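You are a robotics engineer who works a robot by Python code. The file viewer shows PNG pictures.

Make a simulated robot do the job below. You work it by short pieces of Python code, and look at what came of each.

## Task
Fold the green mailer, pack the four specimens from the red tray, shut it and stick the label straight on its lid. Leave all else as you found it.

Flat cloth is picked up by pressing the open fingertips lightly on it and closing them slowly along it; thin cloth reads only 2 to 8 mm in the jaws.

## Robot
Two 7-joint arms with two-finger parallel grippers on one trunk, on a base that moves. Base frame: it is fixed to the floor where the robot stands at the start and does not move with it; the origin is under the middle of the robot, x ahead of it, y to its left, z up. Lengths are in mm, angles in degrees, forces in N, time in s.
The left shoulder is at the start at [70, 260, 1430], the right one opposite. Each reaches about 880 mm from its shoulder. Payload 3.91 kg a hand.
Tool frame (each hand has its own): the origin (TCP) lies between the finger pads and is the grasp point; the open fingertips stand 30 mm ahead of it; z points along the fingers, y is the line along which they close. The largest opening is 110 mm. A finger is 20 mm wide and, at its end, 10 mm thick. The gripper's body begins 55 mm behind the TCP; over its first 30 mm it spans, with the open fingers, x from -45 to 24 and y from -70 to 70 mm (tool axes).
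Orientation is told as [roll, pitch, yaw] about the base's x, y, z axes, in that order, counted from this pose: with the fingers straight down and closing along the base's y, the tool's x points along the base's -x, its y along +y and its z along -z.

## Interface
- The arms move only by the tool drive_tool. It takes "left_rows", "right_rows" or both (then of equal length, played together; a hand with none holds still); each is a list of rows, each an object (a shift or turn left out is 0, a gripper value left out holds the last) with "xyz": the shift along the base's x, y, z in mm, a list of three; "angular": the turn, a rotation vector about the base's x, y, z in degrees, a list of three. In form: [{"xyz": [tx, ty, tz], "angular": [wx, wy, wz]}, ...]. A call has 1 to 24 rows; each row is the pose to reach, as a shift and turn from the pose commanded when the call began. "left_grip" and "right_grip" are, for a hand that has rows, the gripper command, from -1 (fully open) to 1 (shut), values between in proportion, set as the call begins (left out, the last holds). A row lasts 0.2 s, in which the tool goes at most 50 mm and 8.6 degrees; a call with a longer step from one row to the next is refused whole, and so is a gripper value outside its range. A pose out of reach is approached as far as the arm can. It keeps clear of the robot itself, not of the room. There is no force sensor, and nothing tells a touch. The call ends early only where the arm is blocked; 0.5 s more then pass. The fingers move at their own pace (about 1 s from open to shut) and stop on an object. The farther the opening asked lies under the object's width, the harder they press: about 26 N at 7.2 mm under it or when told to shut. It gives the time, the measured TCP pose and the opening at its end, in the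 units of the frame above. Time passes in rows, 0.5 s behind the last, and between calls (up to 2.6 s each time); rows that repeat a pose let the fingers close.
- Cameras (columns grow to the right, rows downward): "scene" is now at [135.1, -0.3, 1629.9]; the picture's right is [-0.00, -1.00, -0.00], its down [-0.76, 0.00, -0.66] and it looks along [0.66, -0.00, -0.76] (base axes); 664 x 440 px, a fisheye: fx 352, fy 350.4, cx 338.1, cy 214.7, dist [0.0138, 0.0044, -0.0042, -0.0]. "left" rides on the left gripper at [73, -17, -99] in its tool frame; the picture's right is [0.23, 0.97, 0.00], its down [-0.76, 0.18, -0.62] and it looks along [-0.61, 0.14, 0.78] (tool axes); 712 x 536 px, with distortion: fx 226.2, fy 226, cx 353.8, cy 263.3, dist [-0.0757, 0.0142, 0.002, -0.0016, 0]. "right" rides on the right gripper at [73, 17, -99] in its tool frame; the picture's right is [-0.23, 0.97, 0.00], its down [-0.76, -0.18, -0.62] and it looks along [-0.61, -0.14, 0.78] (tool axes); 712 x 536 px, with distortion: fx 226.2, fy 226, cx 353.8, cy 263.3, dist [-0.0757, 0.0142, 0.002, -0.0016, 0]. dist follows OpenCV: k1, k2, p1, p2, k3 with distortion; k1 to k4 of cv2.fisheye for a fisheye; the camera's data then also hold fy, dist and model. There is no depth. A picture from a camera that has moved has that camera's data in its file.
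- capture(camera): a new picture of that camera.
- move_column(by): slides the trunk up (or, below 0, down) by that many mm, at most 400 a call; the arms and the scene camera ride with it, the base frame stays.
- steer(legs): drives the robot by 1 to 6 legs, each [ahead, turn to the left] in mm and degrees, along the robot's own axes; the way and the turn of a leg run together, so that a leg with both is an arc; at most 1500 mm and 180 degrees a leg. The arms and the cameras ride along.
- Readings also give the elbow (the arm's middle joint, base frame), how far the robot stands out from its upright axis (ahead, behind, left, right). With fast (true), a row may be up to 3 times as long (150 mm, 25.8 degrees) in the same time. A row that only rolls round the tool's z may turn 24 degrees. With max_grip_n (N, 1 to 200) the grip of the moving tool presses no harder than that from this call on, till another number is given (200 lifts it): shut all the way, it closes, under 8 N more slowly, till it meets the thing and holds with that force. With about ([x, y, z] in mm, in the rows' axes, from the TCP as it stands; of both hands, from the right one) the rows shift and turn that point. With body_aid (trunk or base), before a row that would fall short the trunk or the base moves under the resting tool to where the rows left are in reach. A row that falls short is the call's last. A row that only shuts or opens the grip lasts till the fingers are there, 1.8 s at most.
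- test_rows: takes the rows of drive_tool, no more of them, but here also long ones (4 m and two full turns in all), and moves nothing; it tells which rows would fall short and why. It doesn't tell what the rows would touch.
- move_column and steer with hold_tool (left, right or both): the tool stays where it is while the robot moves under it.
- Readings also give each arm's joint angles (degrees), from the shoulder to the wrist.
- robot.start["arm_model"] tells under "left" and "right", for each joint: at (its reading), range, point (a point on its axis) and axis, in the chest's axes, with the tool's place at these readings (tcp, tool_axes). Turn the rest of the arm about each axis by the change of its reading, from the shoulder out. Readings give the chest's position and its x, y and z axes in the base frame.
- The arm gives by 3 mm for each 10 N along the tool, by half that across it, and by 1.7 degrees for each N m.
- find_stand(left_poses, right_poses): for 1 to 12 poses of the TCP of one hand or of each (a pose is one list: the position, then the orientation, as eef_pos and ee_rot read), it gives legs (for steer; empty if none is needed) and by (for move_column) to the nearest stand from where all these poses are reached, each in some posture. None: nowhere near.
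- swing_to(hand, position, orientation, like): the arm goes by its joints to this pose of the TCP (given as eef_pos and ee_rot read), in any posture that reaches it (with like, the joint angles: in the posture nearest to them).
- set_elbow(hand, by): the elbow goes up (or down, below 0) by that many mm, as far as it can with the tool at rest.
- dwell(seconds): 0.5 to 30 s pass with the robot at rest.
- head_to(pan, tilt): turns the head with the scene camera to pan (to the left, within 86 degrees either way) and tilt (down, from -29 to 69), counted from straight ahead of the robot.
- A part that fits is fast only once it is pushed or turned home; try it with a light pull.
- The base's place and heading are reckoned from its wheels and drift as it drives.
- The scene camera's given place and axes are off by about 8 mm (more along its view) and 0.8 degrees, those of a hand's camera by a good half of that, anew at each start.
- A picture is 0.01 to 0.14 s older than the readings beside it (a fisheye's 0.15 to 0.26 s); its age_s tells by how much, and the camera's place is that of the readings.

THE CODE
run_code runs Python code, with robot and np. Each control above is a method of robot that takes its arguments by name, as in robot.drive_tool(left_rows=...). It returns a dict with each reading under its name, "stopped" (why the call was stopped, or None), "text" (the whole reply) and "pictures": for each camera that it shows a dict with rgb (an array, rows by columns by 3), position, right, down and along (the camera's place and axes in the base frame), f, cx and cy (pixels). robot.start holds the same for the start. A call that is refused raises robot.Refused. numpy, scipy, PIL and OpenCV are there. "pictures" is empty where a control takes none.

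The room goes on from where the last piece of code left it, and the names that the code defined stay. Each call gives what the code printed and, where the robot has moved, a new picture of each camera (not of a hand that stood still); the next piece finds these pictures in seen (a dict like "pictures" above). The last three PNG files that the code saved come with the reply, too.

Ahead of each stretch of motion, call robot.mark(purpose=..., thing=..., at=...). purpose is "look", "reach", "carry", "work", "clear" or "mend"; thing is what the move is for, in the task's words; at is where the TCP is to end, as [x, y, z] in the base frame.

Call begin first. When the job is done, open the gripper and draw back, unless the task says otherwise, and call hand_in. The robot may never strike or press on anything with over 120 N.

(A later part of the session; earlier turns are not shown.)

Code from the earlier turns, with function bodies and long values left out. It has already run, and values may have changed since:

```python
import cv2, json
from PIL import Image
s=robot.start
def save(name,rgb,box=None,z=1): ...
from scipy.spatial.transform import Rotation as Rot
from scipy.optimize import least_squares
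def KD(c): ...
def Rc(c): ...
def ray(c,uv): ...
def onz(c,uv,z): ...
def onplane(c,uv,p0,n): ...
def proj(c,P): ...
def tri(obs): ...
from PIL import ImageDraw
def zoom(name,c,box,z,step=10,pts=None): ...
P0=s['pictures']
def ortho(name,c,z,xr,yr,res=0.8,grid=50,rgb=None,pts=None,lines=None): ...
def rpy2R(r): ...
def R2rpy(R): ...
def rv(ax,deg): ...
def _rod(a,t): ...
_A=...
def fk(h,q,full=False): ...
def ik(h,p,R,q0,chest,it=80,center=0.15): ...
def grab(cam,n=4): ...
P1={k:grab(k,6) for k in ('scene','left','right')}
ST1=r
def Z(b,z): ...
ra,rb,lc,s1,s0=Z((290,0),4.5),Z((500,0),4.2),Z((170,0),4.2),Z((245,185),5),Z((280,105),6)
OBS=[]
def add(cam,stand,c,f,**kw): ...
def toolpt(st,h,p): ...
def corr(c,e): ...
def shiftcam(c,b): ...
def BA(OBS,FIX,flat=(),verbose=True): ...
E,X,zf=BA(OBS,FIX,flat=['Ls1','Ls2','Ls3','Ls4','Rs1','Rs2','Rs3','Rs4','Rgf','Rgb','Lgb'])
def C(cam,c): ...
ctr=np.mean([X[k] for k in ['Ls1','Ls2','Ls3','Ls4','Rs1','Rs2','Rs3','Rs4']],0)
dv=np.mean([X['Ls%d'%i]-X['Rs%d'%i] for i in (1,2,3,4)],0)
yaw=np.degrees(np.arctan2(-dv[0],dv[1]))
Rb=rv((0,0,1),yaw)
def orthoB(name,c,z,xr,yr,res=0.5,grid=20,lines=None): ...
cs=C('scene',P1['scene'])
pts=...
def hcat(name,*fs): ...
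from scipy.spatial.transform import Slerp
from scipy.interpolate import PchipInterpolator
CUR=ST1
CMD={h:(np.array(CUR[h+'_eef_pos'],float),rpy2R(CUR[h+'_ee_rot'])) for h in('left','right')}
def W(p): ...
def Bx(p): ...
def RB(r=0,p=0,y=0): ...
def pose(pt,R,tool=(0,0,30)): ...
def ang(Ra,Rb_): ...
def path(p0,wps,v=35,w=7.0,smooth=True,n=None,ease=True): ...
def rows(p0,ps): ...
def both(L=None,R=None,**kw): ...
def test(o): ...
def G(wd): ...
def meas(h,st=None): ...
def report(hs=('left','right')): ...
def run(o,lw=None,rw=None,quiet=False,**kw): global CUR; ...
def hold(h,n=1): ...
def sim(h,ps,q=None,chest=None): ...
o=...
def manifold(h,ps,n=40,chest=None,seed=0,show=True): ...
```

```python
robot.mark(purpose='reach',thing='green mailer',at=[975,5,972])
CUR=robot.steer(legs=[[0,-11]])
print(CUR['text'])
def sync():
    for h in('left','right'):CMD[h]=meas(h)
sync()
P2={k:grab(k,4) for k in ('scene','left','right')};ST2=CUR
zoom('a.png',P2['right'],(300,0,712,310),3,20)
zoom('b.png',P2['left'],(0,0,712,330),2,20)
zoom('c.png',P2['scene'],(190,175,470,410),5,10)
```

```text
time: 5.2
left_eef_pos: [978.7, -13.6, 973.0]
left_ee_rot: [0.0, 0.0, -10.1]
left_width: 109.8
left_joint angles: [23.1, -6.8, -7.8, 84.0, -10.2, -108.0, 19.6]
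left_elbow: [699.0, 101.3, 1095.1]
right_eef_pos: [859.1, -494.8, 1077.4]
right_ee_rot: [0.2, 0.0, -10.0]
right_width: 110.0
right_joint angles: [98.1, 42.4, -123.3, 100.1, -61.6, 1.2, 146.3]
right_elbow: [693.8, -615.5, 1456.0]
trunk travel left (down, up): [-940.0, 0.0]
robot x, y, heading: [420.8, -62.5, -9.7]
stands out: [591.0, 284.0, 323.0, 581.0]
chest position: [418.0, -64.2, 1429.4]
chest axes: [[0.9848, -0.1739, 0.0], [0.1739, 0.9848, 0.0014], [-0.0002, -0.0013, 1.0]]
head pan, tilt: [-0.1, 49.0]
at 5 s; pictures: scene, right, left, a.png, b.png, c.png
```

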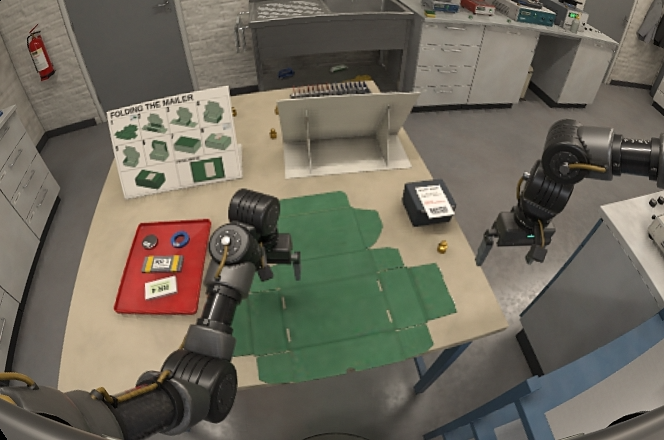

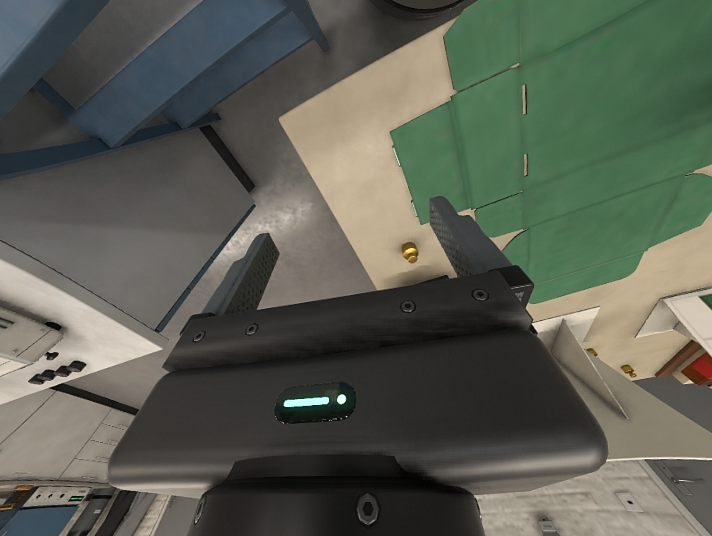

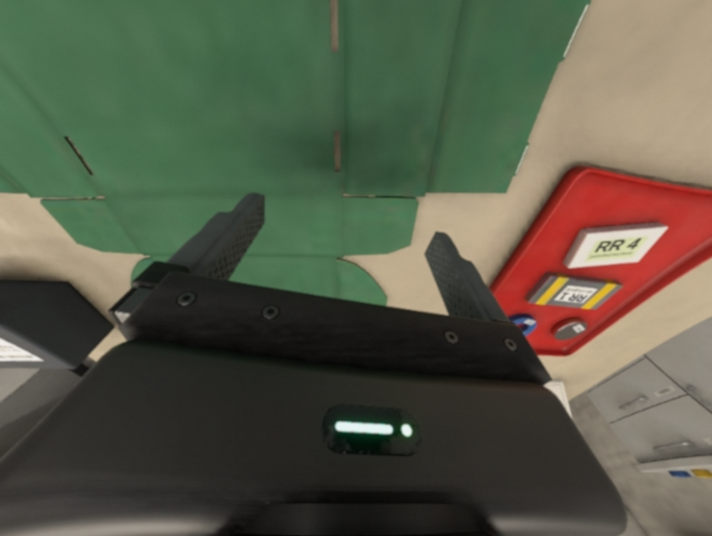

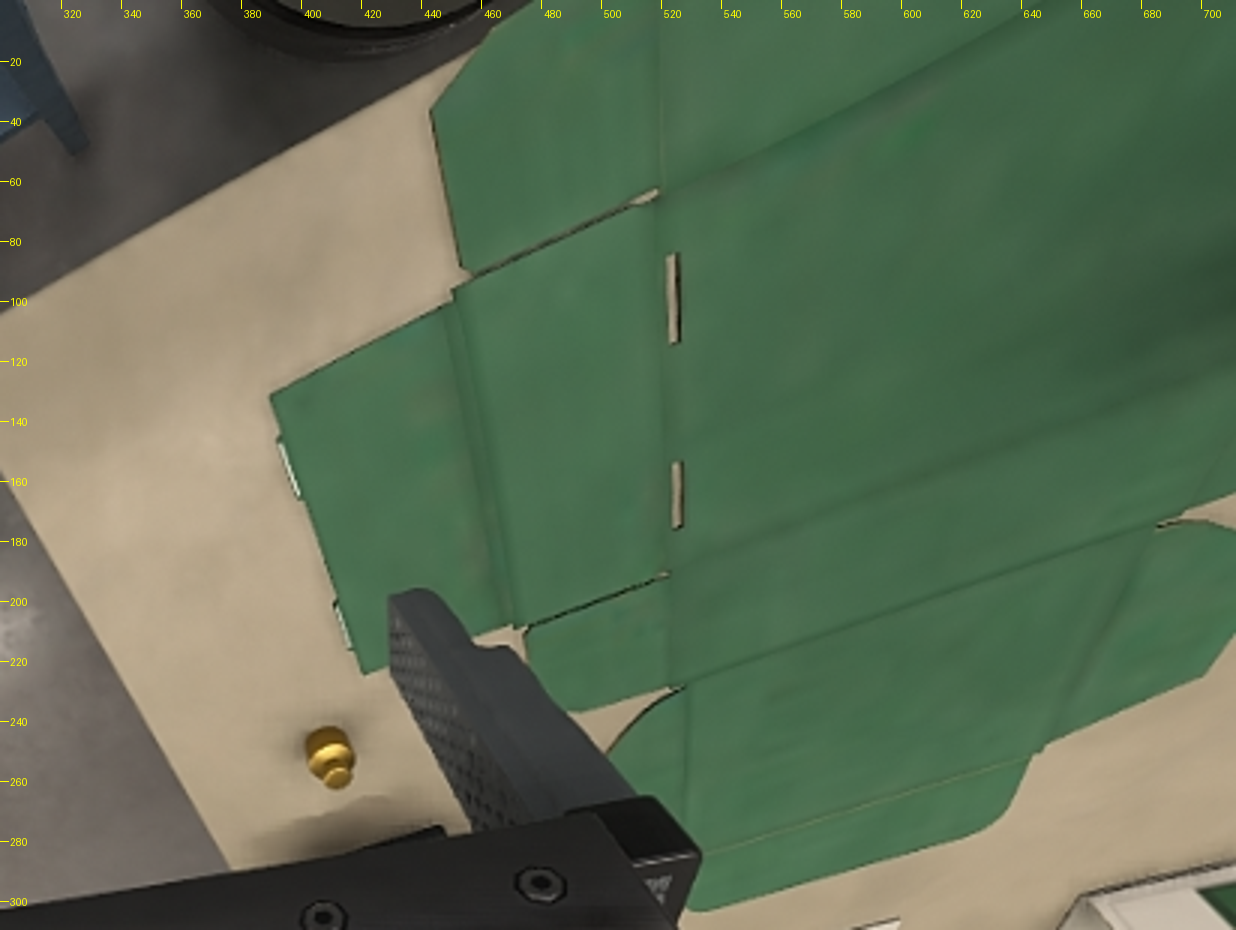

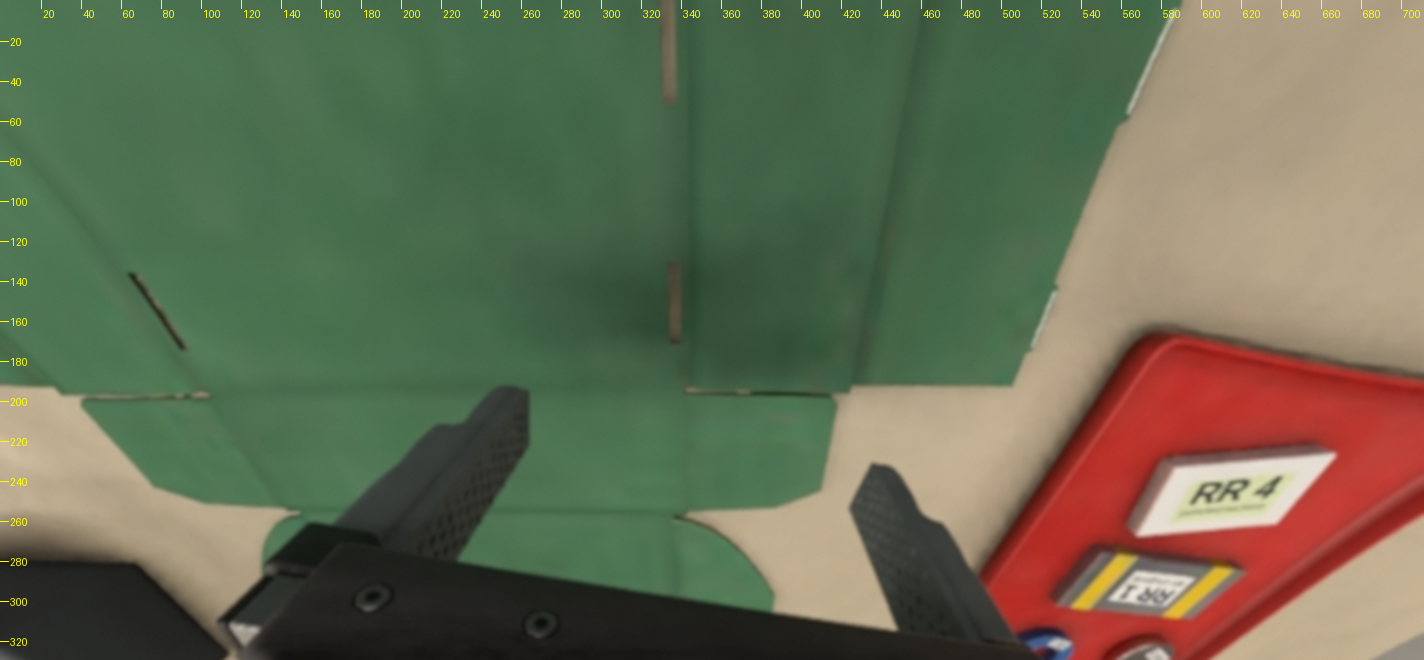

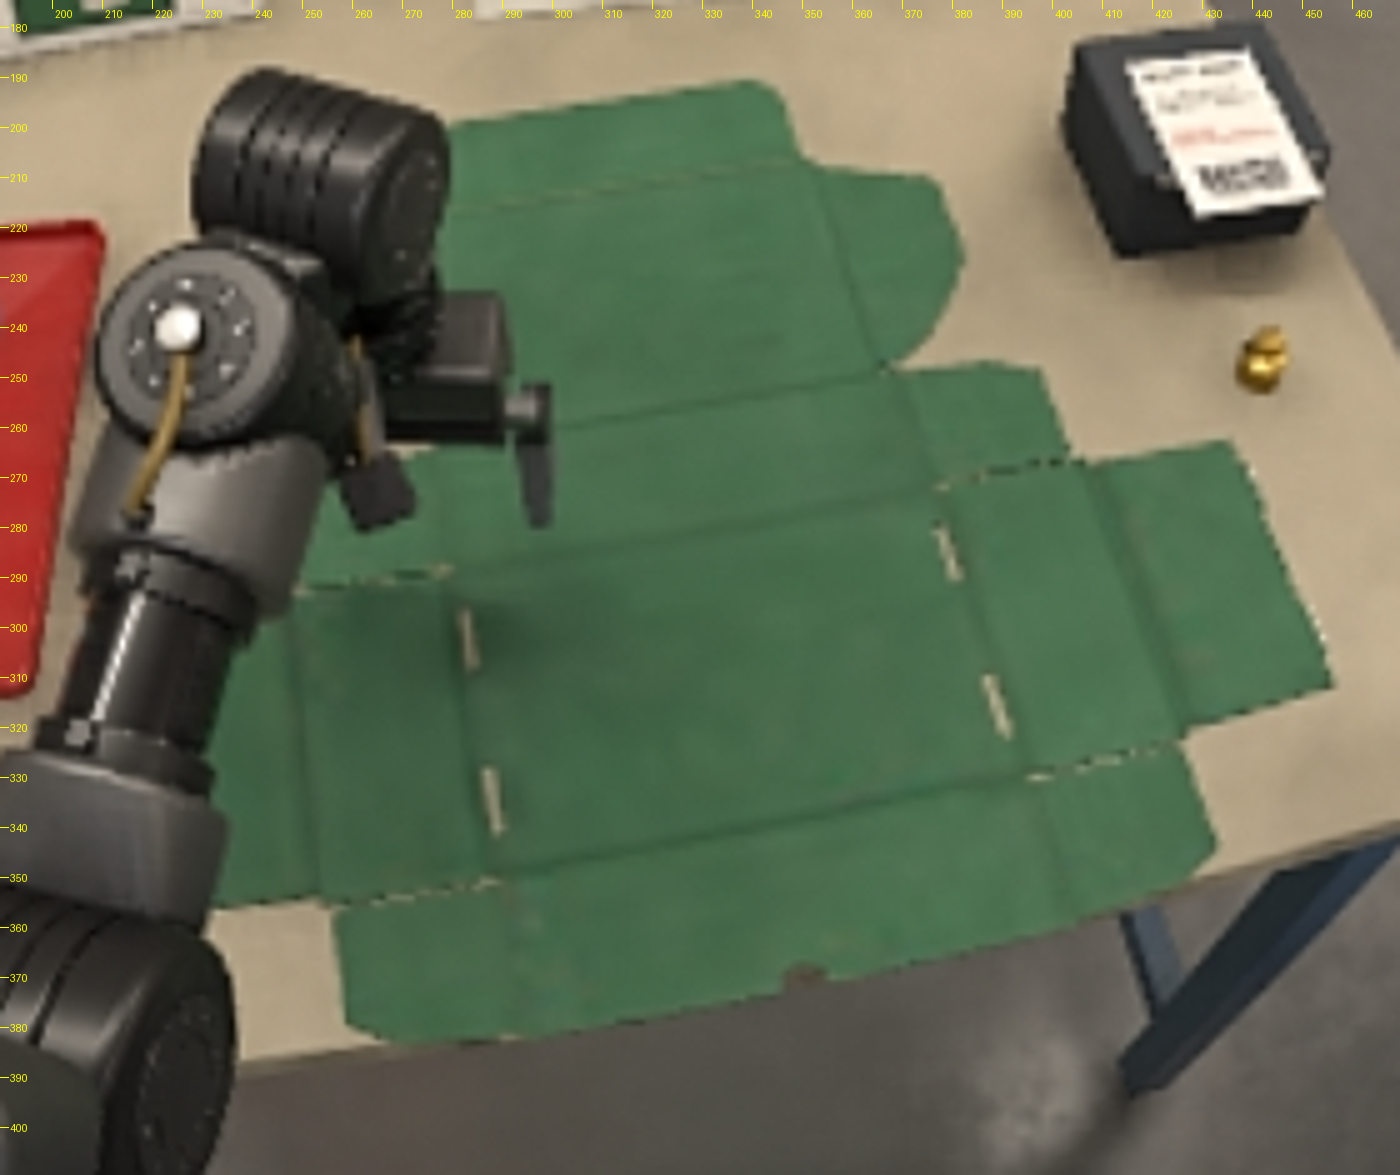

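```python
r2,l2,s2=Z((300,0),3),Z((0,0),2),Z((190,175),5)
add('right',2,P2['right'],r2,Rwn=(269,396),Rwf=(363,674),Ron=(451,289),Rs1=(673,254),Rs2=(675,343),Rs3=(678,462),Rs4=(678,528),Rgf=(660,192),Rgb=(670,573),Ld2=(1203,677))
add('left',2,P2['left'],l2,Ls2=(671,104),Ls3=(674,263),Ls4=(675,344),Lgb=(685,390),Lwf=(1012,386),Leb=(821,490),Lec=(775,507),Rs3=(132,273),Rs4=(184,349),Rgb=(210,396),Reb=(154,486))
add('scene',2,P2['scene'],s2,Rwn=(1336,687),Rwf=(1230,440),Ls1=(498,835),Ls2=(489,767),Ls3=(474,669),Ls4=(465,610),Rs1=(1007,737),Rs2=(989,675),Rs3=(956,580),Rs4=(939,525),Reb=(1040,369),Rd1=(965,255),Rd2=(935,177))
FING={'right':[((1,55),ra(627,893)),((-1,55),ra(630,1015)),((1,55),r2(388,597)),((-1,55),r2(390,678))],
      'left':[((1,-55),lc(397,825)),((-1,-55),lc(398,935)),((1,55),lc(1116,973)),((-1,55),lc(1070,1065))]}
TOOLCAM={}
for h in('left','right'):
    acc=[]
    for st,P in((s,P0),(ST1,P1),(ST2,P2)):
        p,R=meas(h,st);c=P[h];acc.append(np.r_[R.T@(c['position']-p),(Rc(c)@R).ravel()])
    a=np.mean(acc,0);print(h,np.std(acc,0)[:3],a[:3]);c=dict(P2[h]);c['position']=a[:3];c['right'],c['down'],c['along']=a[3:].reshape(3,3);TOOLCAM[h]=c
def BA2(OBS,flat,ref,extra=None,verbose=True):
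    names=sorted({o[3] for o in OBS});cams=['scene','left','right'];stands=sorted({o[1] for o in OBS}-{ref})
    X0=[X[n] if n in X else tri([(o[2],o[4]) for o in OBS if o[3]==n])[0] for n in names]
    groups={}
    for o in OBS: groups.setdefault(id(o[2]),[]).append(o)
    groups=list(groups.values());ns=len(stands);ng=len(groups);o1=18;o2=o1+3*ns;o3=o2+6*ng
    x0=np.r_[np.zeros(o3),859,9,54.5,np.ravel(X0)]
    def res(x,det=False):
        E={c:x[6*i:6*i+6] for i,c in enumerate(cams)};B={st:x[o1+3*i:o1+3*i+3] for i,st in enumerate(stands)};Xp=x[o3+3:].reshape(-1,3);r=[];dd=[]
        for j,g in enumerate(groups):
            e=x[o2+6*j:o2+6*j+6];c=corr(g[0][2],E[g[0][0]]+e);r+=list(e/[.7,.7,.7,.08,.08,.08])
            if g[0][1]!=ref:c=shiftcam(c,B[g[0][1]])
            d=proj(c,Xp[[names.index(o[3]) for o in g]])-np.array([o[4] for o in g]);r+=list(d.ravel()/0.35);dd.append((g[0][0],g[0][1],round(float(np.sqrt((d**2).mean())),2)))
        for h in FING:
            for (sx,y),uv in FING[h]:
                d=proj(corr(TOOLCAM[h],E[h]),(sx*x[o3+1],y+np.sign(y)*(x[o3+2]-55),30))[0]-uv;r+=list(d/1.2);dd.append(d.round(1).tolist())
        r+=list(E['scene']/[5,5,8,.6,.6,.6])+list(E['left']/[3,3,4,.4,.4,.4])+list(E['right']/[3,3,4,.4,.4,.4])+[(x[o3+1]-10)/.7,(x[o3+2]-55)/.7]
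        for st in B:r+=list(B[st]/[10,10,.6])
        r+=[(Xp[names.index(n),2]-x[o3])/(0.3 if n in flat else 1.0) for n in names]
        return dd if det else np.array(r)
    so=least_squares(res,x0,loss='soft_l1',x_scale='jac');x=so.x
    sd=np.sqrt(np.diag(np.linalg.inv(so.jac.T@so.jac)))
    E={c:x[6*i:6*i+6] for i,c in enumerate(cams)};Xn=dict(zip(names,x[o3+3:].reshape(-1,3)))
    if verbose:
        for c in cams:print(c,np.round(E[c],2).tolist())
        print('base',x[o1:o2],'zflat,w,y',x[o3:o3+3],sd[o3]);print(res(x,True))
    return E,Xn,x[o3]
FLAT=['Ls1','Ls2','Ls3','Ls4','Rs1','Rs2','Rs3','Rs4','Rgf','Rgb','Lgb']
E,X,zf=BA2(OBS,FLAT,2)
def setframe():
    global ctr,yaw,Rb
    ctr=np.mean([X[k] for k in FLAT[:8]],0);dv=np.mean([X['Ls%d'%i]-X['Rs%d'%i] for i in (1,2,3,4)],0);yaw=np.degrees(np.arctan2(-dv[0],dv[1]));Rb=rv((0,0,1),yaw);print(ctr,yaw)
setframe()
for k,v in X.items():print(k,Bx(v),end='; ')
print()
print('table edge',[Bx(p) for p in onz(C('right',P2['right']),[r2(10,310),r2(250,178),r2(470,52)],zf-2)],[Bx(p) for p in onz(C('scene',P2['scene']),[s2(250,1060),s2(350,1050),s2(1250,865)],zf-2)])
print('front edge',[Bx(p) for p in onz(C('scene',P2['scene']),[s2(600,1022),s2(750,993),s2(950,955)],zf)])
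```

```text
left [1.1 0.7 0.6] [ 73.2 -17.7 -99. ]
right [0.4 0.3 1.1] [ 73.1  18.9 -99.9]
scene [-1.81, 6.06, 8.63, -0.22, -0.2, 0.28]
left [2.1, 1.16, 2.07, 0.41, -0.05, -0.19]
right [1.8, 0.51, -7.25, 0.66, -0.03, -0.13]
base [-13.5   3.3   0.1   1.4   0.2  -0.1] zflat,w,y [858.6   9.7  55. ] 2.028295319289481
[('right', 1, 0.21), ('left', 1, 0.16), ('scene', 1, 0.48), ('scene', 0, 0.27), ('right', 0, 0.21), ('left', 0, 0.2), ('right', 2, 0.18), ('left', 2, 0.22), ('scene', 2, 0.23), [-0.1, 0.7], [0.2, -0.5], [-0.1, 0.2], [0.2, -1.0], [0.1, -0.8], [0.1, 1.0], [0.4, -0.2], [-0.5, 0.7]]
[ 913.7 -148.1  858.7] 1.9507271514620907
Ld1 [229.3 184.1   0.1]; Ld2 [286.2 182.8   0.2]; Leb [139.8 200.1   0.1]; Lec [152.2 175.1   0.4]; Lgb [ 83.  123.5  -0.2]; Lof [ 82.2 204.6  -0.4]; Ls1 [-60.3 119.7  -0.1]; Ls2 [-25.9 119.5  -0. ]; Ls3 [ 26.3 119.8   0.1]; Ls4 [ 59.9 119.6  -0. ]; Lwf [ 74.4 286.2   0.7]; Lwn [-75.5 285.3  -0.1]; Rd1 [ 227.5 -183.1   -0.2]; Rd2 [ 287.1 -182.1   -0.1]; Reb [ 140.1 -199.9   -0.4]; Rgb [  83.6 -123.8   -0.2]; Rgf [ -83.  -123.6   -0. ]; Rof [  81.8 -204.8   -0.2]; Ron [ -82.2 -204.8   -0.4]; Rs1 [ -59.8 -119.4   -0. ]; Rs2 [ -25.9 -119.6   -0. ]; Rs3 [  26.3 -119.5    0.1]; Rs4 [  59.4 -120.1    0.1]; Rwf [  74.9 -285.7   -0.6]; Rwn [ -75.3 -285.7   -0.3]; 
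table edge [array([-149.5, -368.8,   -2. ]), array([-147.9, -265.9,   -2. ]), array([-149.5, -183.4,   -2. ])] [array([-149.3,  243.4,   -2. ]), array([-150.5,  198.5,   -2. ]), array([-150.7, -212.5,   -2. ])]
front edge [array([-155.8,   88.9,   -0. ]), array([-155.2,   22.9,   -0. ]), array([-157.4,  -66.2,   -0. ])]
at 5 s; pictures: none, as the robot has not moved
```

```python
for nm,h,ps in [('L hold','left',pose((5,45,0),RB())),('R pre','right',pose((-182,-70,-8),RB(0,-45))),('R pre30','right',pose((-182,-70,-8),RB(0,-35))),('R front end','right',pose((-50,-70,55),RB(0,-35))),('R over','right',pose((0,-100,150),RB(0,-15)))]:
    print(nm);manifold(h,ps,n=30)
o=both(L=[pose((30,90,60),RB()),pose((5,45,14),RB())+(20,)],
       R=[pose((-130,-200,110),RB(0,-25)),pose((-185,-80,15),RB(0,-40)),pose((-182,-70,-8),RB(0,-40))+(15,)])
test(o);sim('left',o['left']);sim('right',o['right'])
```

```text
L hold
     [19, -9, -23, 72, -6, -94, 43] mg 14 elbow [ 220.  187. -341.]
     [20, -10, -30, 71, 28, -93, 16] mg 13 elbow [ 223.  176. -337.]
     [21, -9, -18, 70, -29, -93, 62] mg 14 elbow [ 230.  189. -337.]
     [25, -9, -16, 64, -55, -91, 85] mg 14 elbow [ 255.  194. -325.]
     [24, -16, -31, 62, 62, -90, -16] mg 7 elbow [ 238.  143. -319.]
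     [32, -6, -23, 56, -75, -83, 109] mg 9 elbow [ 293.  208. -303.]
     [43, 0, -49, 53, -80, -59, 132] mg 4 elbow [ 341.  234. -264.]
     [59, 2, -93, 59, -70, -24, 155] mg 14 elbow [ 395.  243. -194.]
R pre
     [-11, 20, -63, 106, 49, -41, 6] mg 35 elbow [  15. -362. -362.]
     [-27, 4, -32, 108, 25, -34, -10] mg 27 elbow [ -79. -267. -349.]
     [13, 25, -101, 104, 72, -51, 21] mg 12 elbow [ 145. -390. -349.]
R pre30
     [-14, 14, -51, 110, 44, -54, -4] mg 34 elbow [  -1. -326. -367.]
     [1, 23, -76, 109, 55, -59, 12] mg 29 elbow [  86. -381. -359.]
     [22, 26, -107, 108, 64, -67, 31] mg 20 elbow [ 196. -397. -331.]
     [42, 21, -134, 108, 62, -75, 59] mg 13 elbow [ 294. -372. -285.]
     [60, 11, -142, 111, -10, -80, 142] mg 5 elbow [ 380. -314. -211.]
R front end
     [1, 4, -43, 106, 42, -68, -12] mg 27 elbow [ 101. -263. -378.]
     [-6, -11, -27, 105, 44, -63, -36] mg 12 elbow [  61. -173. -369.]
     [12, 17, -59, 107, 25, -73, 25] mg 37 elbow [ 163. -347. -357.]
     [22, 23, -68, 107, 3, -75, 57] mg 37 elbow [ 214. -384. -328.]
     [33, 26, -77, 107, -20, -74, 88] mg 37 elbow [ 267. -397. -294.]
     [44, 25, -89, 106, -35, -71, 114] mg 38 elbow [ 320. -390. -254.]
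     [64, 17, -115, 105, -44, -65, 149] mg 23 elbow [ 398. -342. -173.]
R over
     [18, -6, -20, 104, -4, -108, 13] mg 7 elbow [ 212. -213. -349.]
     [22, 1, -34, 104, 24, -109, 0] mg 6 elbow [ 233. -250. -342.]
     [17, -16, -2, 103, -40, -110, 30] mg 5 elbow [ 206. -156. -339.]
     [29, 7, -50, 101, 54, -112, -14] mg 3 elbow [ 271. -281. -321.]
     [72, 17, -89, 97, -81, -32, 155] mg 3 elbow [ 422. -343. -115.]
13 rows: left hand would fall short: row 10, 11, 12, 13 (row 10: the arm would meet the robot's body; short by 9.0 mm and 0.0 degrees; another posture of the arm reaches the last pose; with body_aid the robot looks for a place from which the rows are in reach)
left end q [ 19.  -9. -27.  75.   8. -96.  33.] min margin 7 max err 0.0
right end q [  61.    3. -147.  110.  -22.  -85.  162.] min margin 0 max err 14.7
at 5 s; pictures: scene
```

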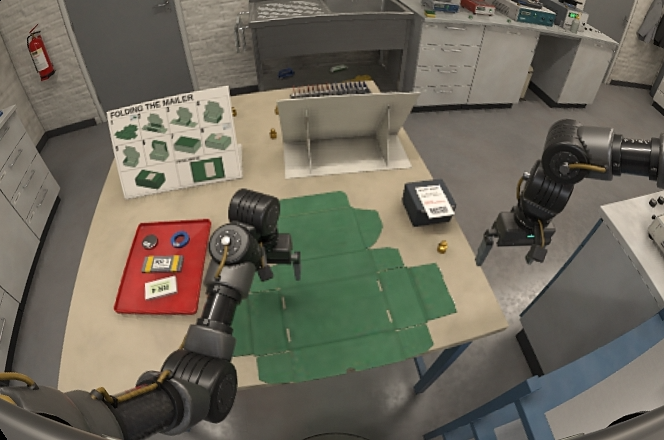

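```python
def chestfr(): return np.array(CUR['chest position'],float),np.array(CUR['chest axes']).T
def solve(h,ps,q0):
    ch,Ra=chestfr();return ik(h,Ra.T@(ps[0]-ch),Ra.T@ps[1],q0,np.zeros(3),it=60,center=0.0)
def swingsim(h,q1,n=8):
    ch,Ra=chestfr();q0=np.array(CUR[h+'_joint angles'])
    for t in np.linspace(0,1,n):
        p,R,pts,_=fk(h,q0+t*(q1-q0),True);print('  tip',Bx(ch+Ra@(p+R@[0,0,30])).round(0),'dir',(Ra@R[:,2]).round(2).tolist(),'elbow',(ch+Ra@pts[3]).round(0),'wrist',(ch+Ra@pts[5]).round(0))
hov=pose((-195,-80,60),RB(0,-38))
q1,*rest=solve('right',hov,[14,25,-68,112,25,-68,35]);print(q1,rest);swingsim('right',q1)
o=both(L=[pose((30,95,60),RB()),pose((5,62,14),RB())+(20,)]);test(o)
test({'left':[pose((5,62,14),RB()),pose((5,62,-3),RB())]})
```

```text
[  0.1  20.9 -78.4 122.9  84.  -59.3 -19.7] [np.float64(2.3432318139843938e-08), np.float64(7.712023132874746e-09), np.float64(0.0), array([  76.7, -366.4, -364.3])]
  tip [ -66. -342.  188.] dir [0.0, 0.0, -1.0] elbow [ 692. -616. 1454.] wrist [ 859. -493. 1267.]
  tip [ -41. -199.  131.] dir [0.17, 0.3, -0.94] elbow [ 706. -601. 1383.] wrist [ 842. -416. 1196.]
  tip [-37. -67. 123.] dir [0.32, 0.57, -0.76] elbow [ 702. -582. 1309.] wrist [ 809. -342. 1148.]
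  tip [-36.  18. 149.] dir [0.5, 0.69, -0.53] elbow [ 678. -559. 1237.] wrist [ 767. -283. 1123.]
  tip [-34.  42. 176.] dir [0.69, 0.62, -0.36] elbow [ 637. -532. 1172.] wrist [ 726. -244. 1115.]
  tip [-45.  13. 170.] dir [0.83, 0.41, -0.37] elbow [ 579. -503. 1119.] wrist [ 686. -227. 1111.]
  tip [-93. -39. 125.] dir [0.82, 0.17, -0.55] elbow [ 508. -471. 1082.] wrist [ 642. -228. 1103.]
  tip [-195.  -80.   60.] dir [0.62, 0.02, -0.79] elbow [ 430. -438. 1065.] wrist [ 586. -240. 1092.]
6 rows: every row is in reach
2 rows: every row is in reach
at 5 s; pictures: scene
```

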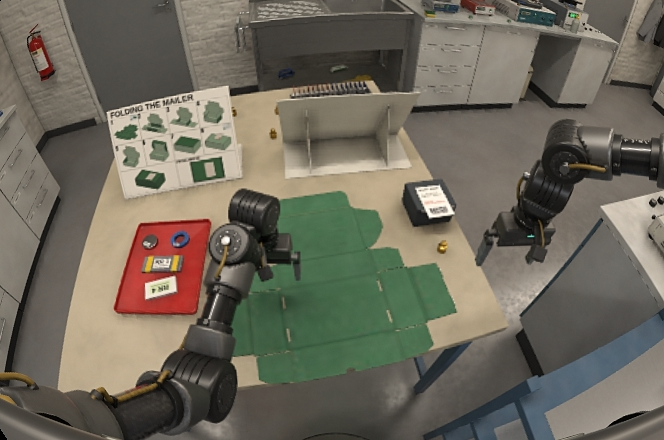

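```python
def fw(al,r=62,v=-70,t=2):
    a=np.radians(al);return (-81-r*np.cos(a)-t*np.sin(a),v,r*np.sin(a)-t*np.cos(a))
LE=(-10,0,30)
for th,yw in[(-40,0),(-35,0)]:
    Rf=RB(0,th,yw)
    seq=[pose((-130,-200,110),RB(0,-22,yw)),pose((-172,-85,20),Rf,LE),pose((-168,-70,-14),Rf,LE),pose((-152.5,-70,-12),Rf,LE),pose((-152.5,-70,4),Rf,LE)]+[pose(fw(a),Rf,LE) for a in(20,40,60,80,100,120,135)]
    test({'right':seq});sim('right',path(CMD['right'],seq))
```

```text
12 rows: every row is in reach
right end q [  54.   23. -112.  104.   -7.  -70.  109.] min margin 0 max err 32.1
12 rows: every row is in reach
right end q [ 38.  25. -85. 104. -20. -71.  95.] min margin 3 max err 0.0
at 5 s; pictures: scene
```

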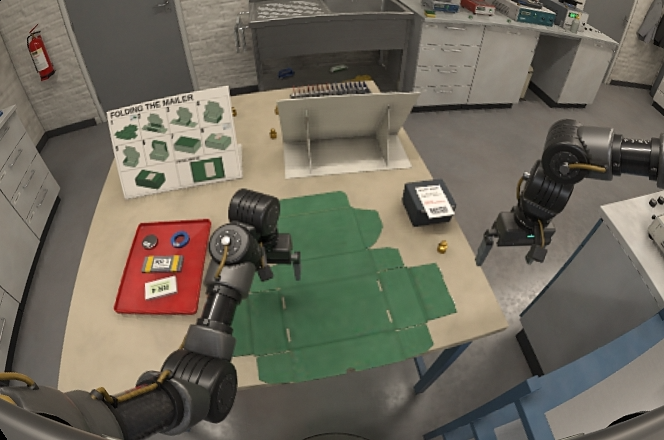

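```python
Rf=RB(0,-35)
o=both(L=[pose((30,95,60),RB()),pose((5,62,7),RB())+(15,)],
       R=[pose((-130,-200,110),RB(0,-22)),pose((-172,-85,20),Rf,LE),pose((-167,-70,-13),Rf,LE)+(18,)])
test(o)
robot.mark(purpose='reach',thing='front wall of the green mailer',at=o['right'][-1][0].tolist())
run(o,lw=80,rw=40);
```

```text
13 rows: every row is in reach
left tip(box) [ 6.1 65.5  6. ] rpy [-0.3  0.1  0. ] err [ 1.1  3.6 -1. ] 0.3 w 80.0 q [18, -8, -22, 77, -3, -96, 39]
right tip(box) [-174.1  -67.3  -17.9] rpy [ -0.2 -34.7  -0.1] err [1.3 2.8 1. ] 0.4 w 39.9 q [60, 7, -142, 108, -25, -78, 157]
at 8 s; pictures: scene, right, left
```

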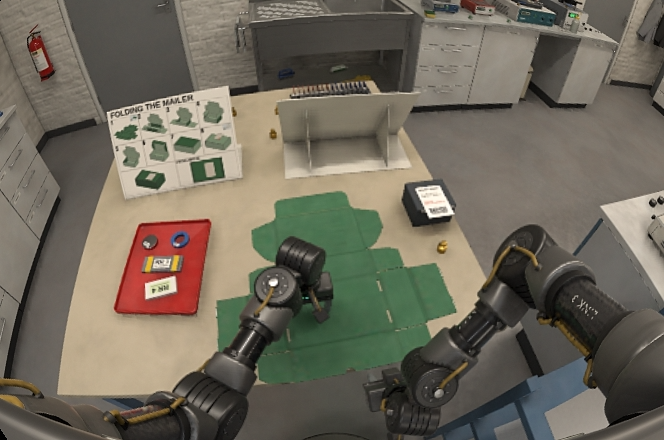

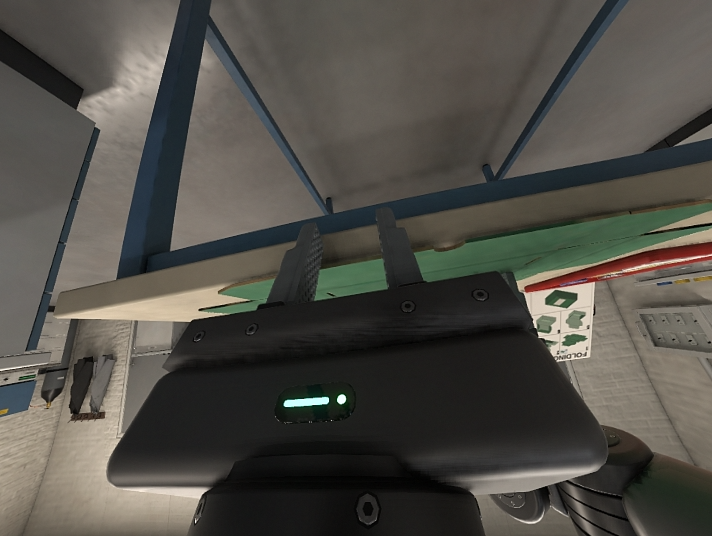

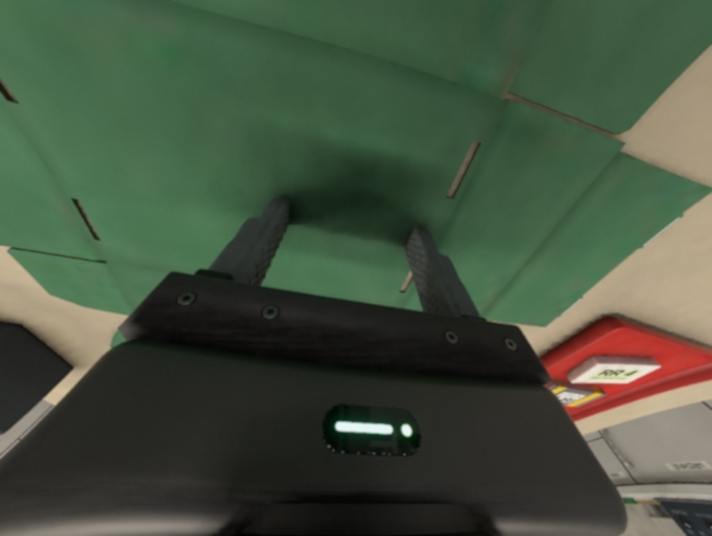

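```python
P3={k:grab(k,3) for k in ('scene','left','right')};ST3=CUR
print(CUR['text'])
XP=np.array(list(X.values()))
c=C('left',P3['left']);zoom('a.png',c,(380,60,712,340),4,10,proj(c,XP));zoom('b.png',c,(0,60,330,340),4,10,proj(c,XP))
c=C('right',P3['right']);pp=[W((-157,v,0)) for v in range(-120,121,20)]+[W((-149.5,v,-2)) for v in range(-360,-190,20)]+[toolpt(CUR,'right',(a,b,30)) for a in(10,-10) for b in(20,-20)]
zoom('c.png',c,(160,180,520,330),4,10,proj(c,pp))
```

```text
time: 8.3
left_eef_pos: [917.6, -82.3, 894.7]
left_ee_rot: [-0.3, 0.1, 2.0]
left_width: 80.0
left_joint angles: [17.5, -8.0, -22.1, 76.8, -3.2, -95.8, 38.6]
left_elbow: [657.9, 92.0, 1086.4]
right_eef_pos: [725.0, -221.8, 865.5]
right_ee_rot: [-0.2, -34.7, 1.9]
right_width: 39.9
right_joint angles: [59.9, 7.4, -141.5, 107.6, -24.8, -77.8, 157.1]
right_elbow: [751.5, -416.9, 1217.2]
left joints allow a turn about the tool's z of: [280.0, -60.0]
right joints allow a turn about the tool's z of: [190.0, -360.0]
trunk travel left (down, up): [-940.0, 0.0]
robot x, y, heading: [420.8, -62.5, -9.7]
stands out: [545.0, 284.0, 325.0, 360.0]
chest position: [420.4, -63.6, 1430.5]
chest axes: [[0.9848, -0.1738, -0.0003], [0.1738, 0.9848, -0.0003], [0.0004, 0.0002, 1.0]]
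head pan, tilt: [-0.1, 49.0]
at 8 s; pictures: a.png, b.png, c.png
```

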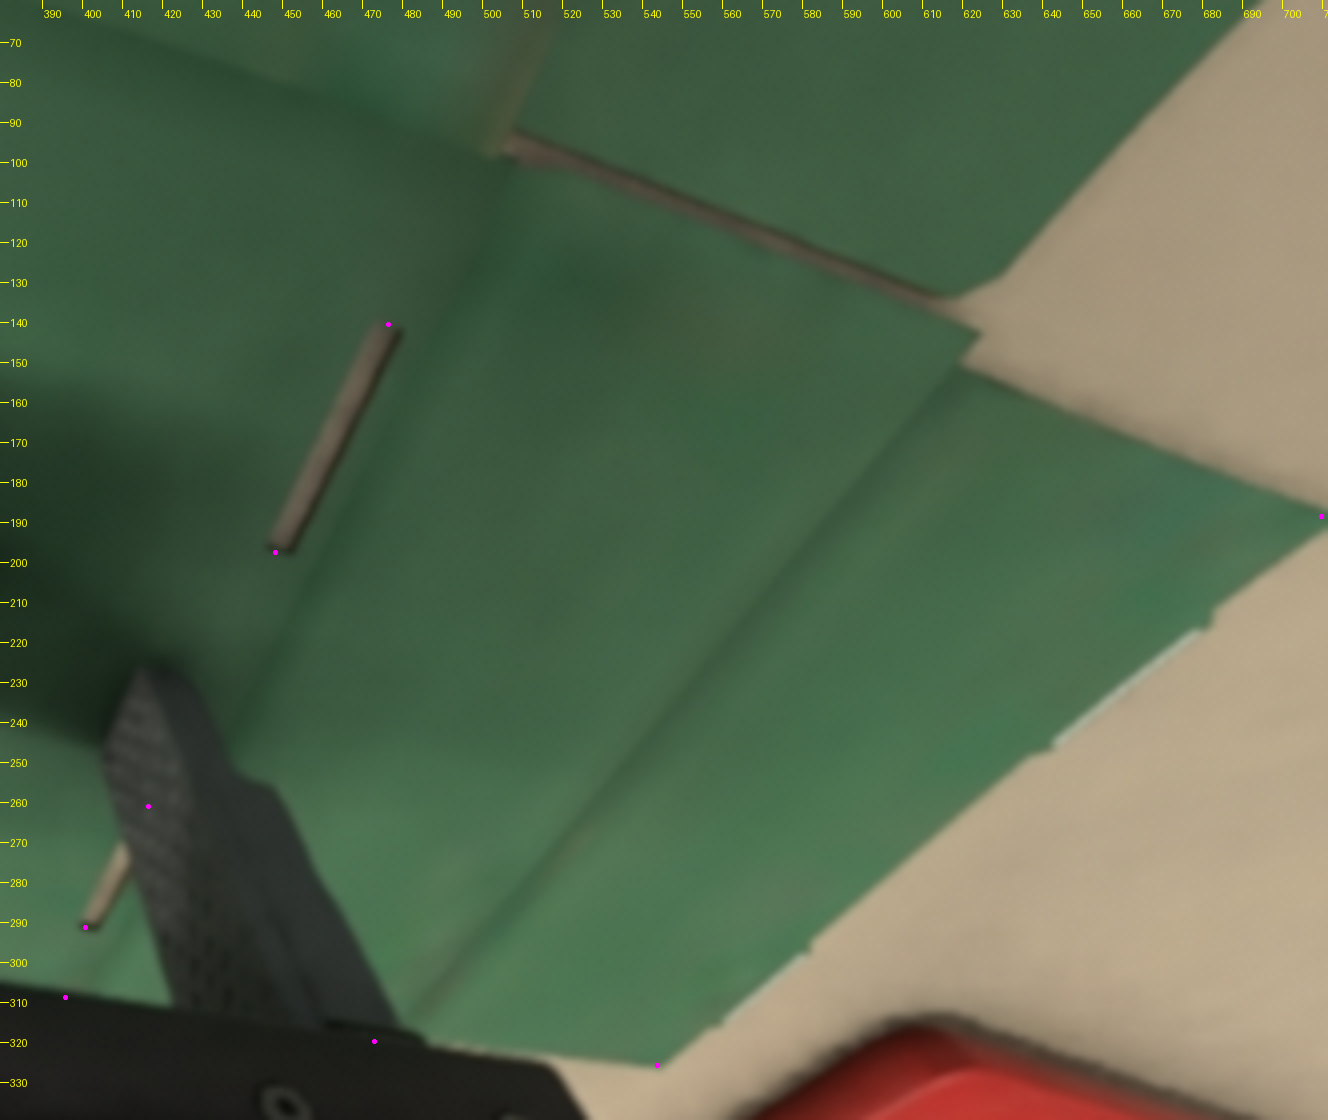

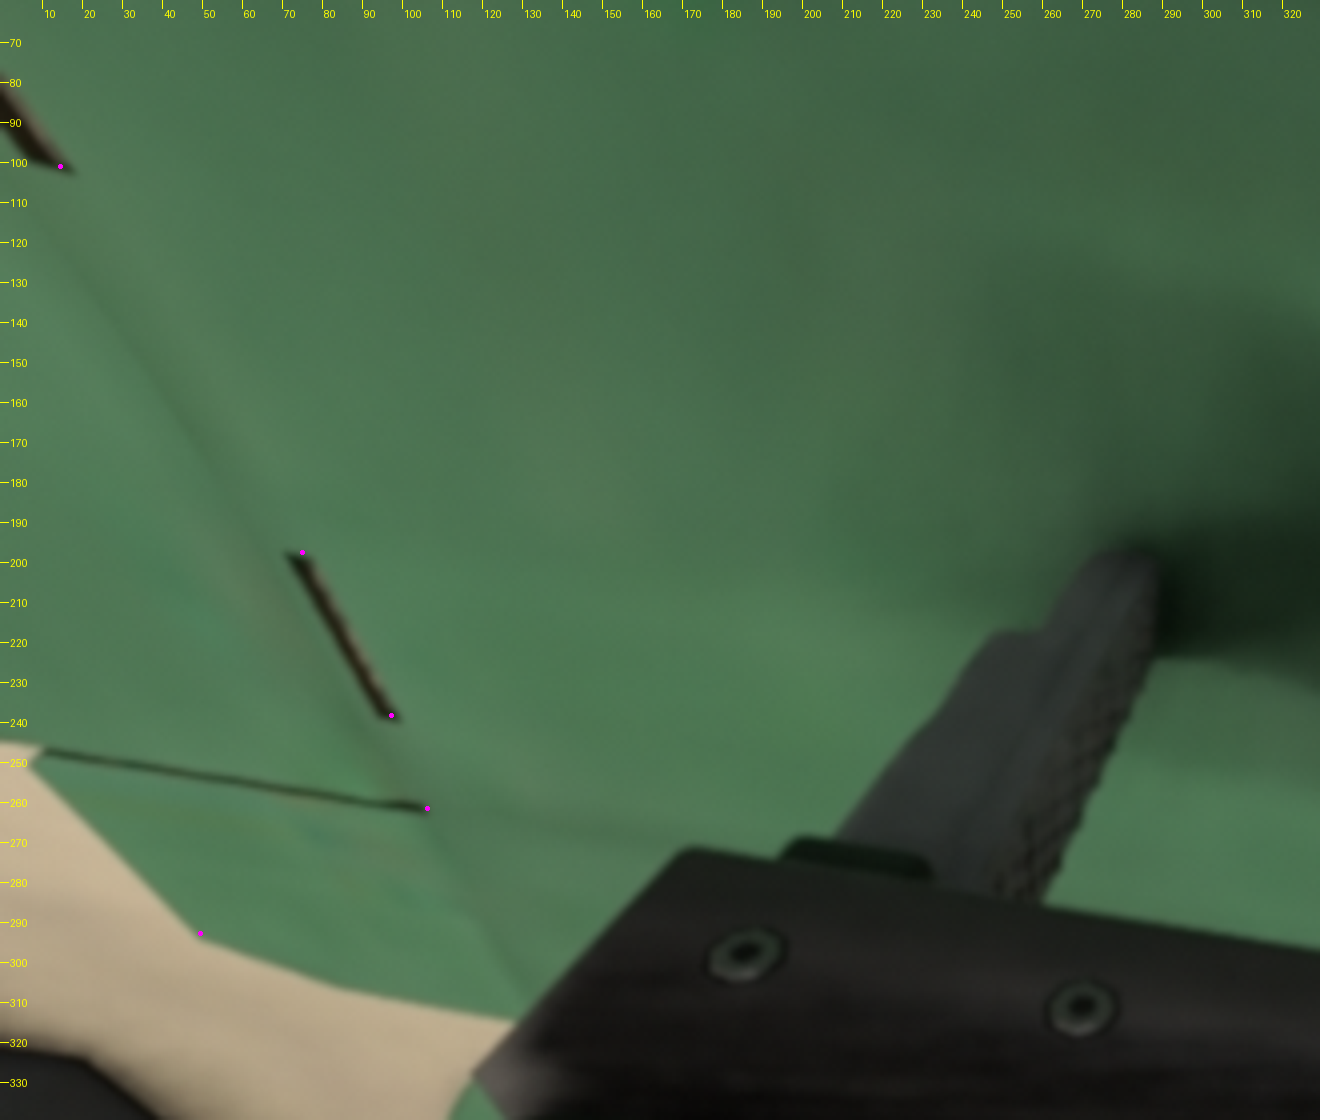

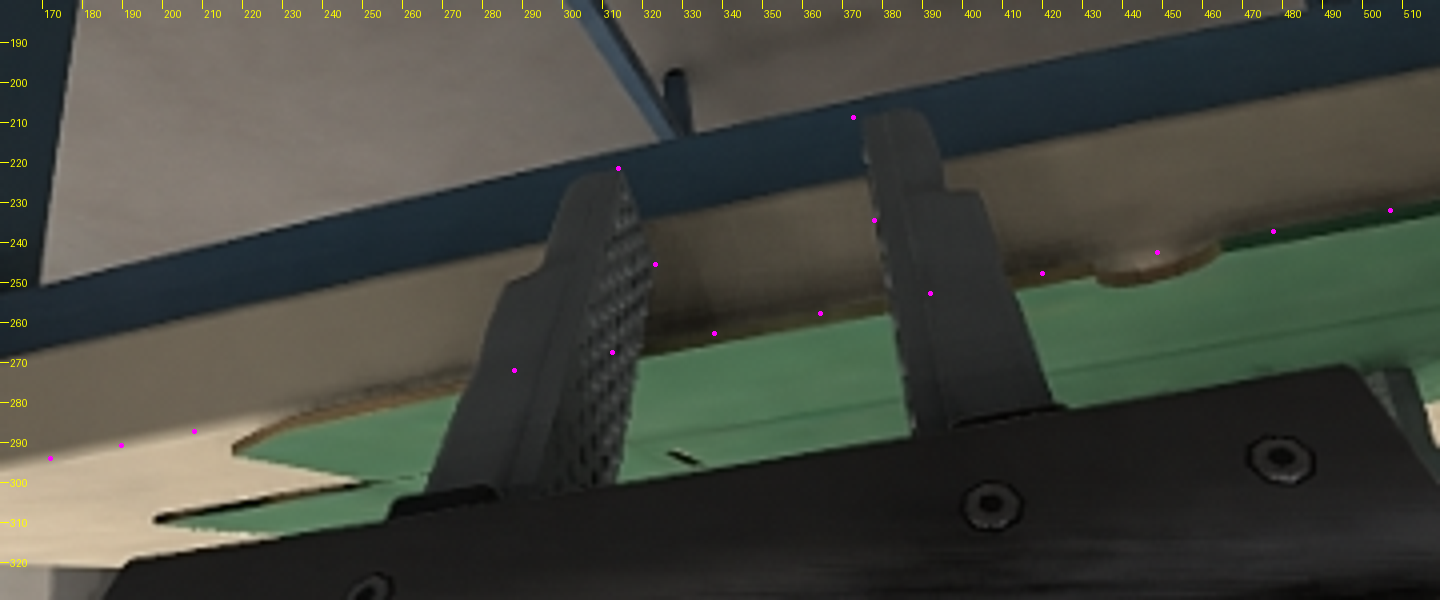

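```python
def resync(h,k=0.75):
    p,R=meas(h);CMD[h]=(CMD[h][0]+k*(p-CMD[h][0]),CMD[h][1])
resync('left');resync('right')
def seq(*os_):
    "concatenate dicts of row lists; missing hands hold"
    hs=set().union(*[o.keys() for o in os_]);out={h:[] for h in hs}
    for o in os_:
        N=max(len(x) for x in o.values())
        for h in hs:
            last=out[h][-1] if out[h] else CMD[h]
            x=list(o.get(h,[]));x+=[x[-1] if x else last]*(N-len(x));out[h]+=x
    return out
L=path(CMD['left'],[pose((6,64,-3),RB())],v=5,ease=False)
def fe(al,d):
    a=np.radians(al);return (-81-76*np.cos(a)-3*np.sin(a)+d*.574,-70,76*np.sin(a)-3*np.cos(a)-d*.819)
R1=path(CMD['right'],[pose((-153,-70,-13),Rf,LE)],v=7,ease=False)
R2=path(R1[-1],[pose(fe(10,7.5),Rf,LE)+(7,),pose(fe(20,9),Rf,LE)+(8,),pose(fe(35,12),Rf,LE),pose(fe(55,15),Rf,LE)]+[pose(fw(a,61,t=3),Rf,LE) for a in(72,90,107)],v=12)
o=seq({'left':L,'right':R1},{'right':R2});test(o)
robot.mark(purpose='work',thing='front wall of the green mailer',at=R2[-1][0].tolist())
run(o);
```

```text
16 rows: every row is in reach
right tip(box) [-76.2 -70.8  54.9] rpy [ -0.3 -34.7   0.1] err [-1.9 -0.6  1.6] 0.4 w 39.9 q [50, 24, -99, 109, -42, -73, 130]
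left tip(box) [ 8.6 64.5  4.2] rpy [ 0.  -0.5  0.4] err [2.4 0.5 7.2] 0.7 w 79.9 q [18, -8, -23, 76, -3, -95, 39]
at 12 s; pictures: scene, right
```

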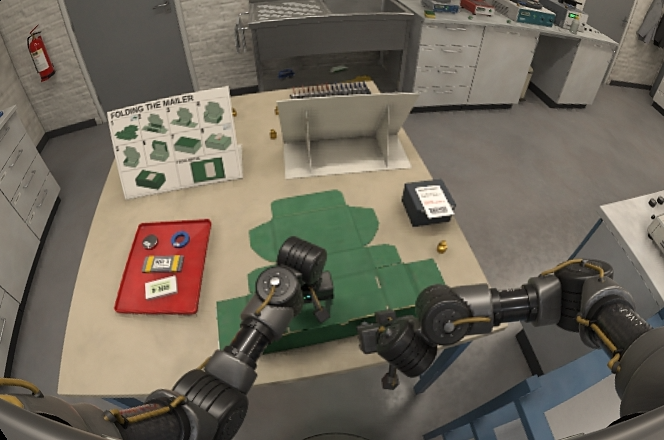

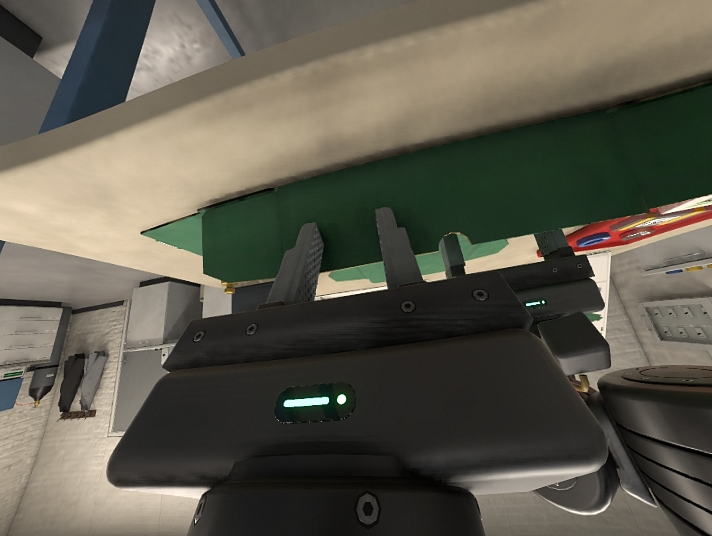

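```python
def hinge(p,ax,deg):
    T=np.eye(4);R=rv(ax,deg);T[:3,:3]=R;T[:3,3]=np.array(p,float)-R@np.array(p,float);return T
HZ=-1.5
A0=dict(F=0,B=0,lid=0,tuck=0,eFL=0,eFR=0,eBL=0,eBR=0,oL=0,oR=0,sL=0,sR=0,iL=0,iR=0,dL=0,dR=0,x=0,y=0,yaw=0,z=0)
def frames(A):
    a=dict(A0);a.update(A);T={}
    B=hinge((0,0,0),(0,0,1),a['yaw']);B[:3,3]=[a['x'],a['y'],a['z']];T['base']=B
    T['F']=B@hinge((-81,0,HZ),(0,1,0),a['F']);T['B']=B@hinge((81,0,HZ),(0,-1,0),a['B'])
    T['lid']=T['B']@hinge((159,0,HZ),(0,-1,0),a['lid']);T['tuck']=T['lid']@hinge((318,0,HZ),(0,-1,0),a['tuck'])
    for S_,g in(('L',1),('R',-1)):
        T['eF'+S_]=T['F']@hinge((0,g*123,HZ),(g,0,0),a['eF'+S_]);T['eB'+S_]=T['B']@hinge((0,g*123,HZ),(g,0,0),a['eB'+S_])
        T['o'+S_]=B@hinge((0,g*126,HZ),(g,0,0),a['o'+S_]);T['s'+S_]=T['o'+S_]@hinge((0,g*204,HZ),(g,0,0),a['s'+S_]);T['i'+S_]=T['s'+S_]@hinge((0,g*210,HZ),(g,0,0),a['i'+S_])
        T['d'+S_]=T['lid']@hinge((0,g*115.5,HZ),(g,0,0),a['d'+S_])
    return T
POLY={'base':[(-81,-126),(-81,126),(81,126),(81,-126)],'F':[(-81,-123),(-157,-123),(-157,-10),(-150,0),(-157,10),(-157,123),(-81,123)],'B':[(81,-123),(158,-123),(158,123),(81,123)],
 'lid':[(159,-115.5),(318,-115.5),(318,115.5),(159,115.5)],'tuck':[(318,-111),(372,-111),(386,-104),(391,-92),(391,92),(386,104),(372,111),(318,111)]}
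for S_,g in(('L',1),('R',-1)):
    e=[(85,123),(85,196),(89,200),(140,200),(152,175),(155,123)]
    POLY['eB'+S_]=[(u,g*v) for u,v in e];POLY['eF'+S_]=[(-u,g*v) for u,v in e]
    POLY['o'+S_]=[(u,g*v) for u,v in[(-82,126),(-82,204.7),(82,204.7),(82,126)]]
    POLY['i'+S_]=[(u,g*v) for u,v in[(-78,210),(-75.3,285.7),(75.3,285.7),(78,210)]]
    POLY['d'+S_]=[(u,g*v) for u,v in[(162,116),(167,135),(181,153),(203,170),(228,183.5),(287,183),(312,116)]]
def mp(A,panel,uv,z=0,T=None):
    T=T or frames(A);uv=np.array(uv,float).reshape(-1,2);P=np.c_[uv,np.full(len(uv),z),np.ones(len(uv))]@T[panel].T;return P[:,:3]
def Wn(P): return np.array(P,float)@Rb.T+ctr
def over(name,cam,c,A,box=None,z=2,panels=None,step=20,pts=None,zz=-1.5,bright=1.0):
    c=C(cam,c);box=box or (0,0,c['rgb'].shape[1],c['rgb'].shape[0])
    if bright!=1.0: c=dict(c);c['rgb']=(255*(np.asarray(c['rgb'])/255.)**(1/bright)).astype(np.uint8)
    zoom(name,c,box,z,step,None if pts is None else proj(c,Wn(pts)));im=Image.open(name);d=ImageDraw.Draw(im,'RGBA');T=frames(A)
    for k,pl in POLY.items():
        if panels is not None and k not in panels:continue
        P=Wn(mp(A,k,pl+[pl[0]],zz,T))
        for a,b in zip(P,P[1:]):
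            Q=np.linspace(a,b,12);Xc=(Q-c['position'])@Rc(c).T
            ok=Xc[:,2]>0.42*np.linalg.norm(Xc,axis=1);uv=proj(c,Q);q=(uv-np.array(box[:2])+.5)*z
            for i in range(11):
                if ok[i] and ok[i+1]:d.line([tuple(q[i]),tuple(q[i+1])],fill=(255,0,255,150))
    im.save(name)
def snap(cams=('scene','left','right'),n=2):
    global PP
    PP={k:grab(k,n) for k in cams};return PP
snap();A=dict(F=105)
over('a.png','left',PP['left'],A,z=2);over('b.png','right',PP['right'],A,(100,60,712,330),z=2.3,bright=1.3)
```

```text
at 12 s; pictures: a.png, b.png
```

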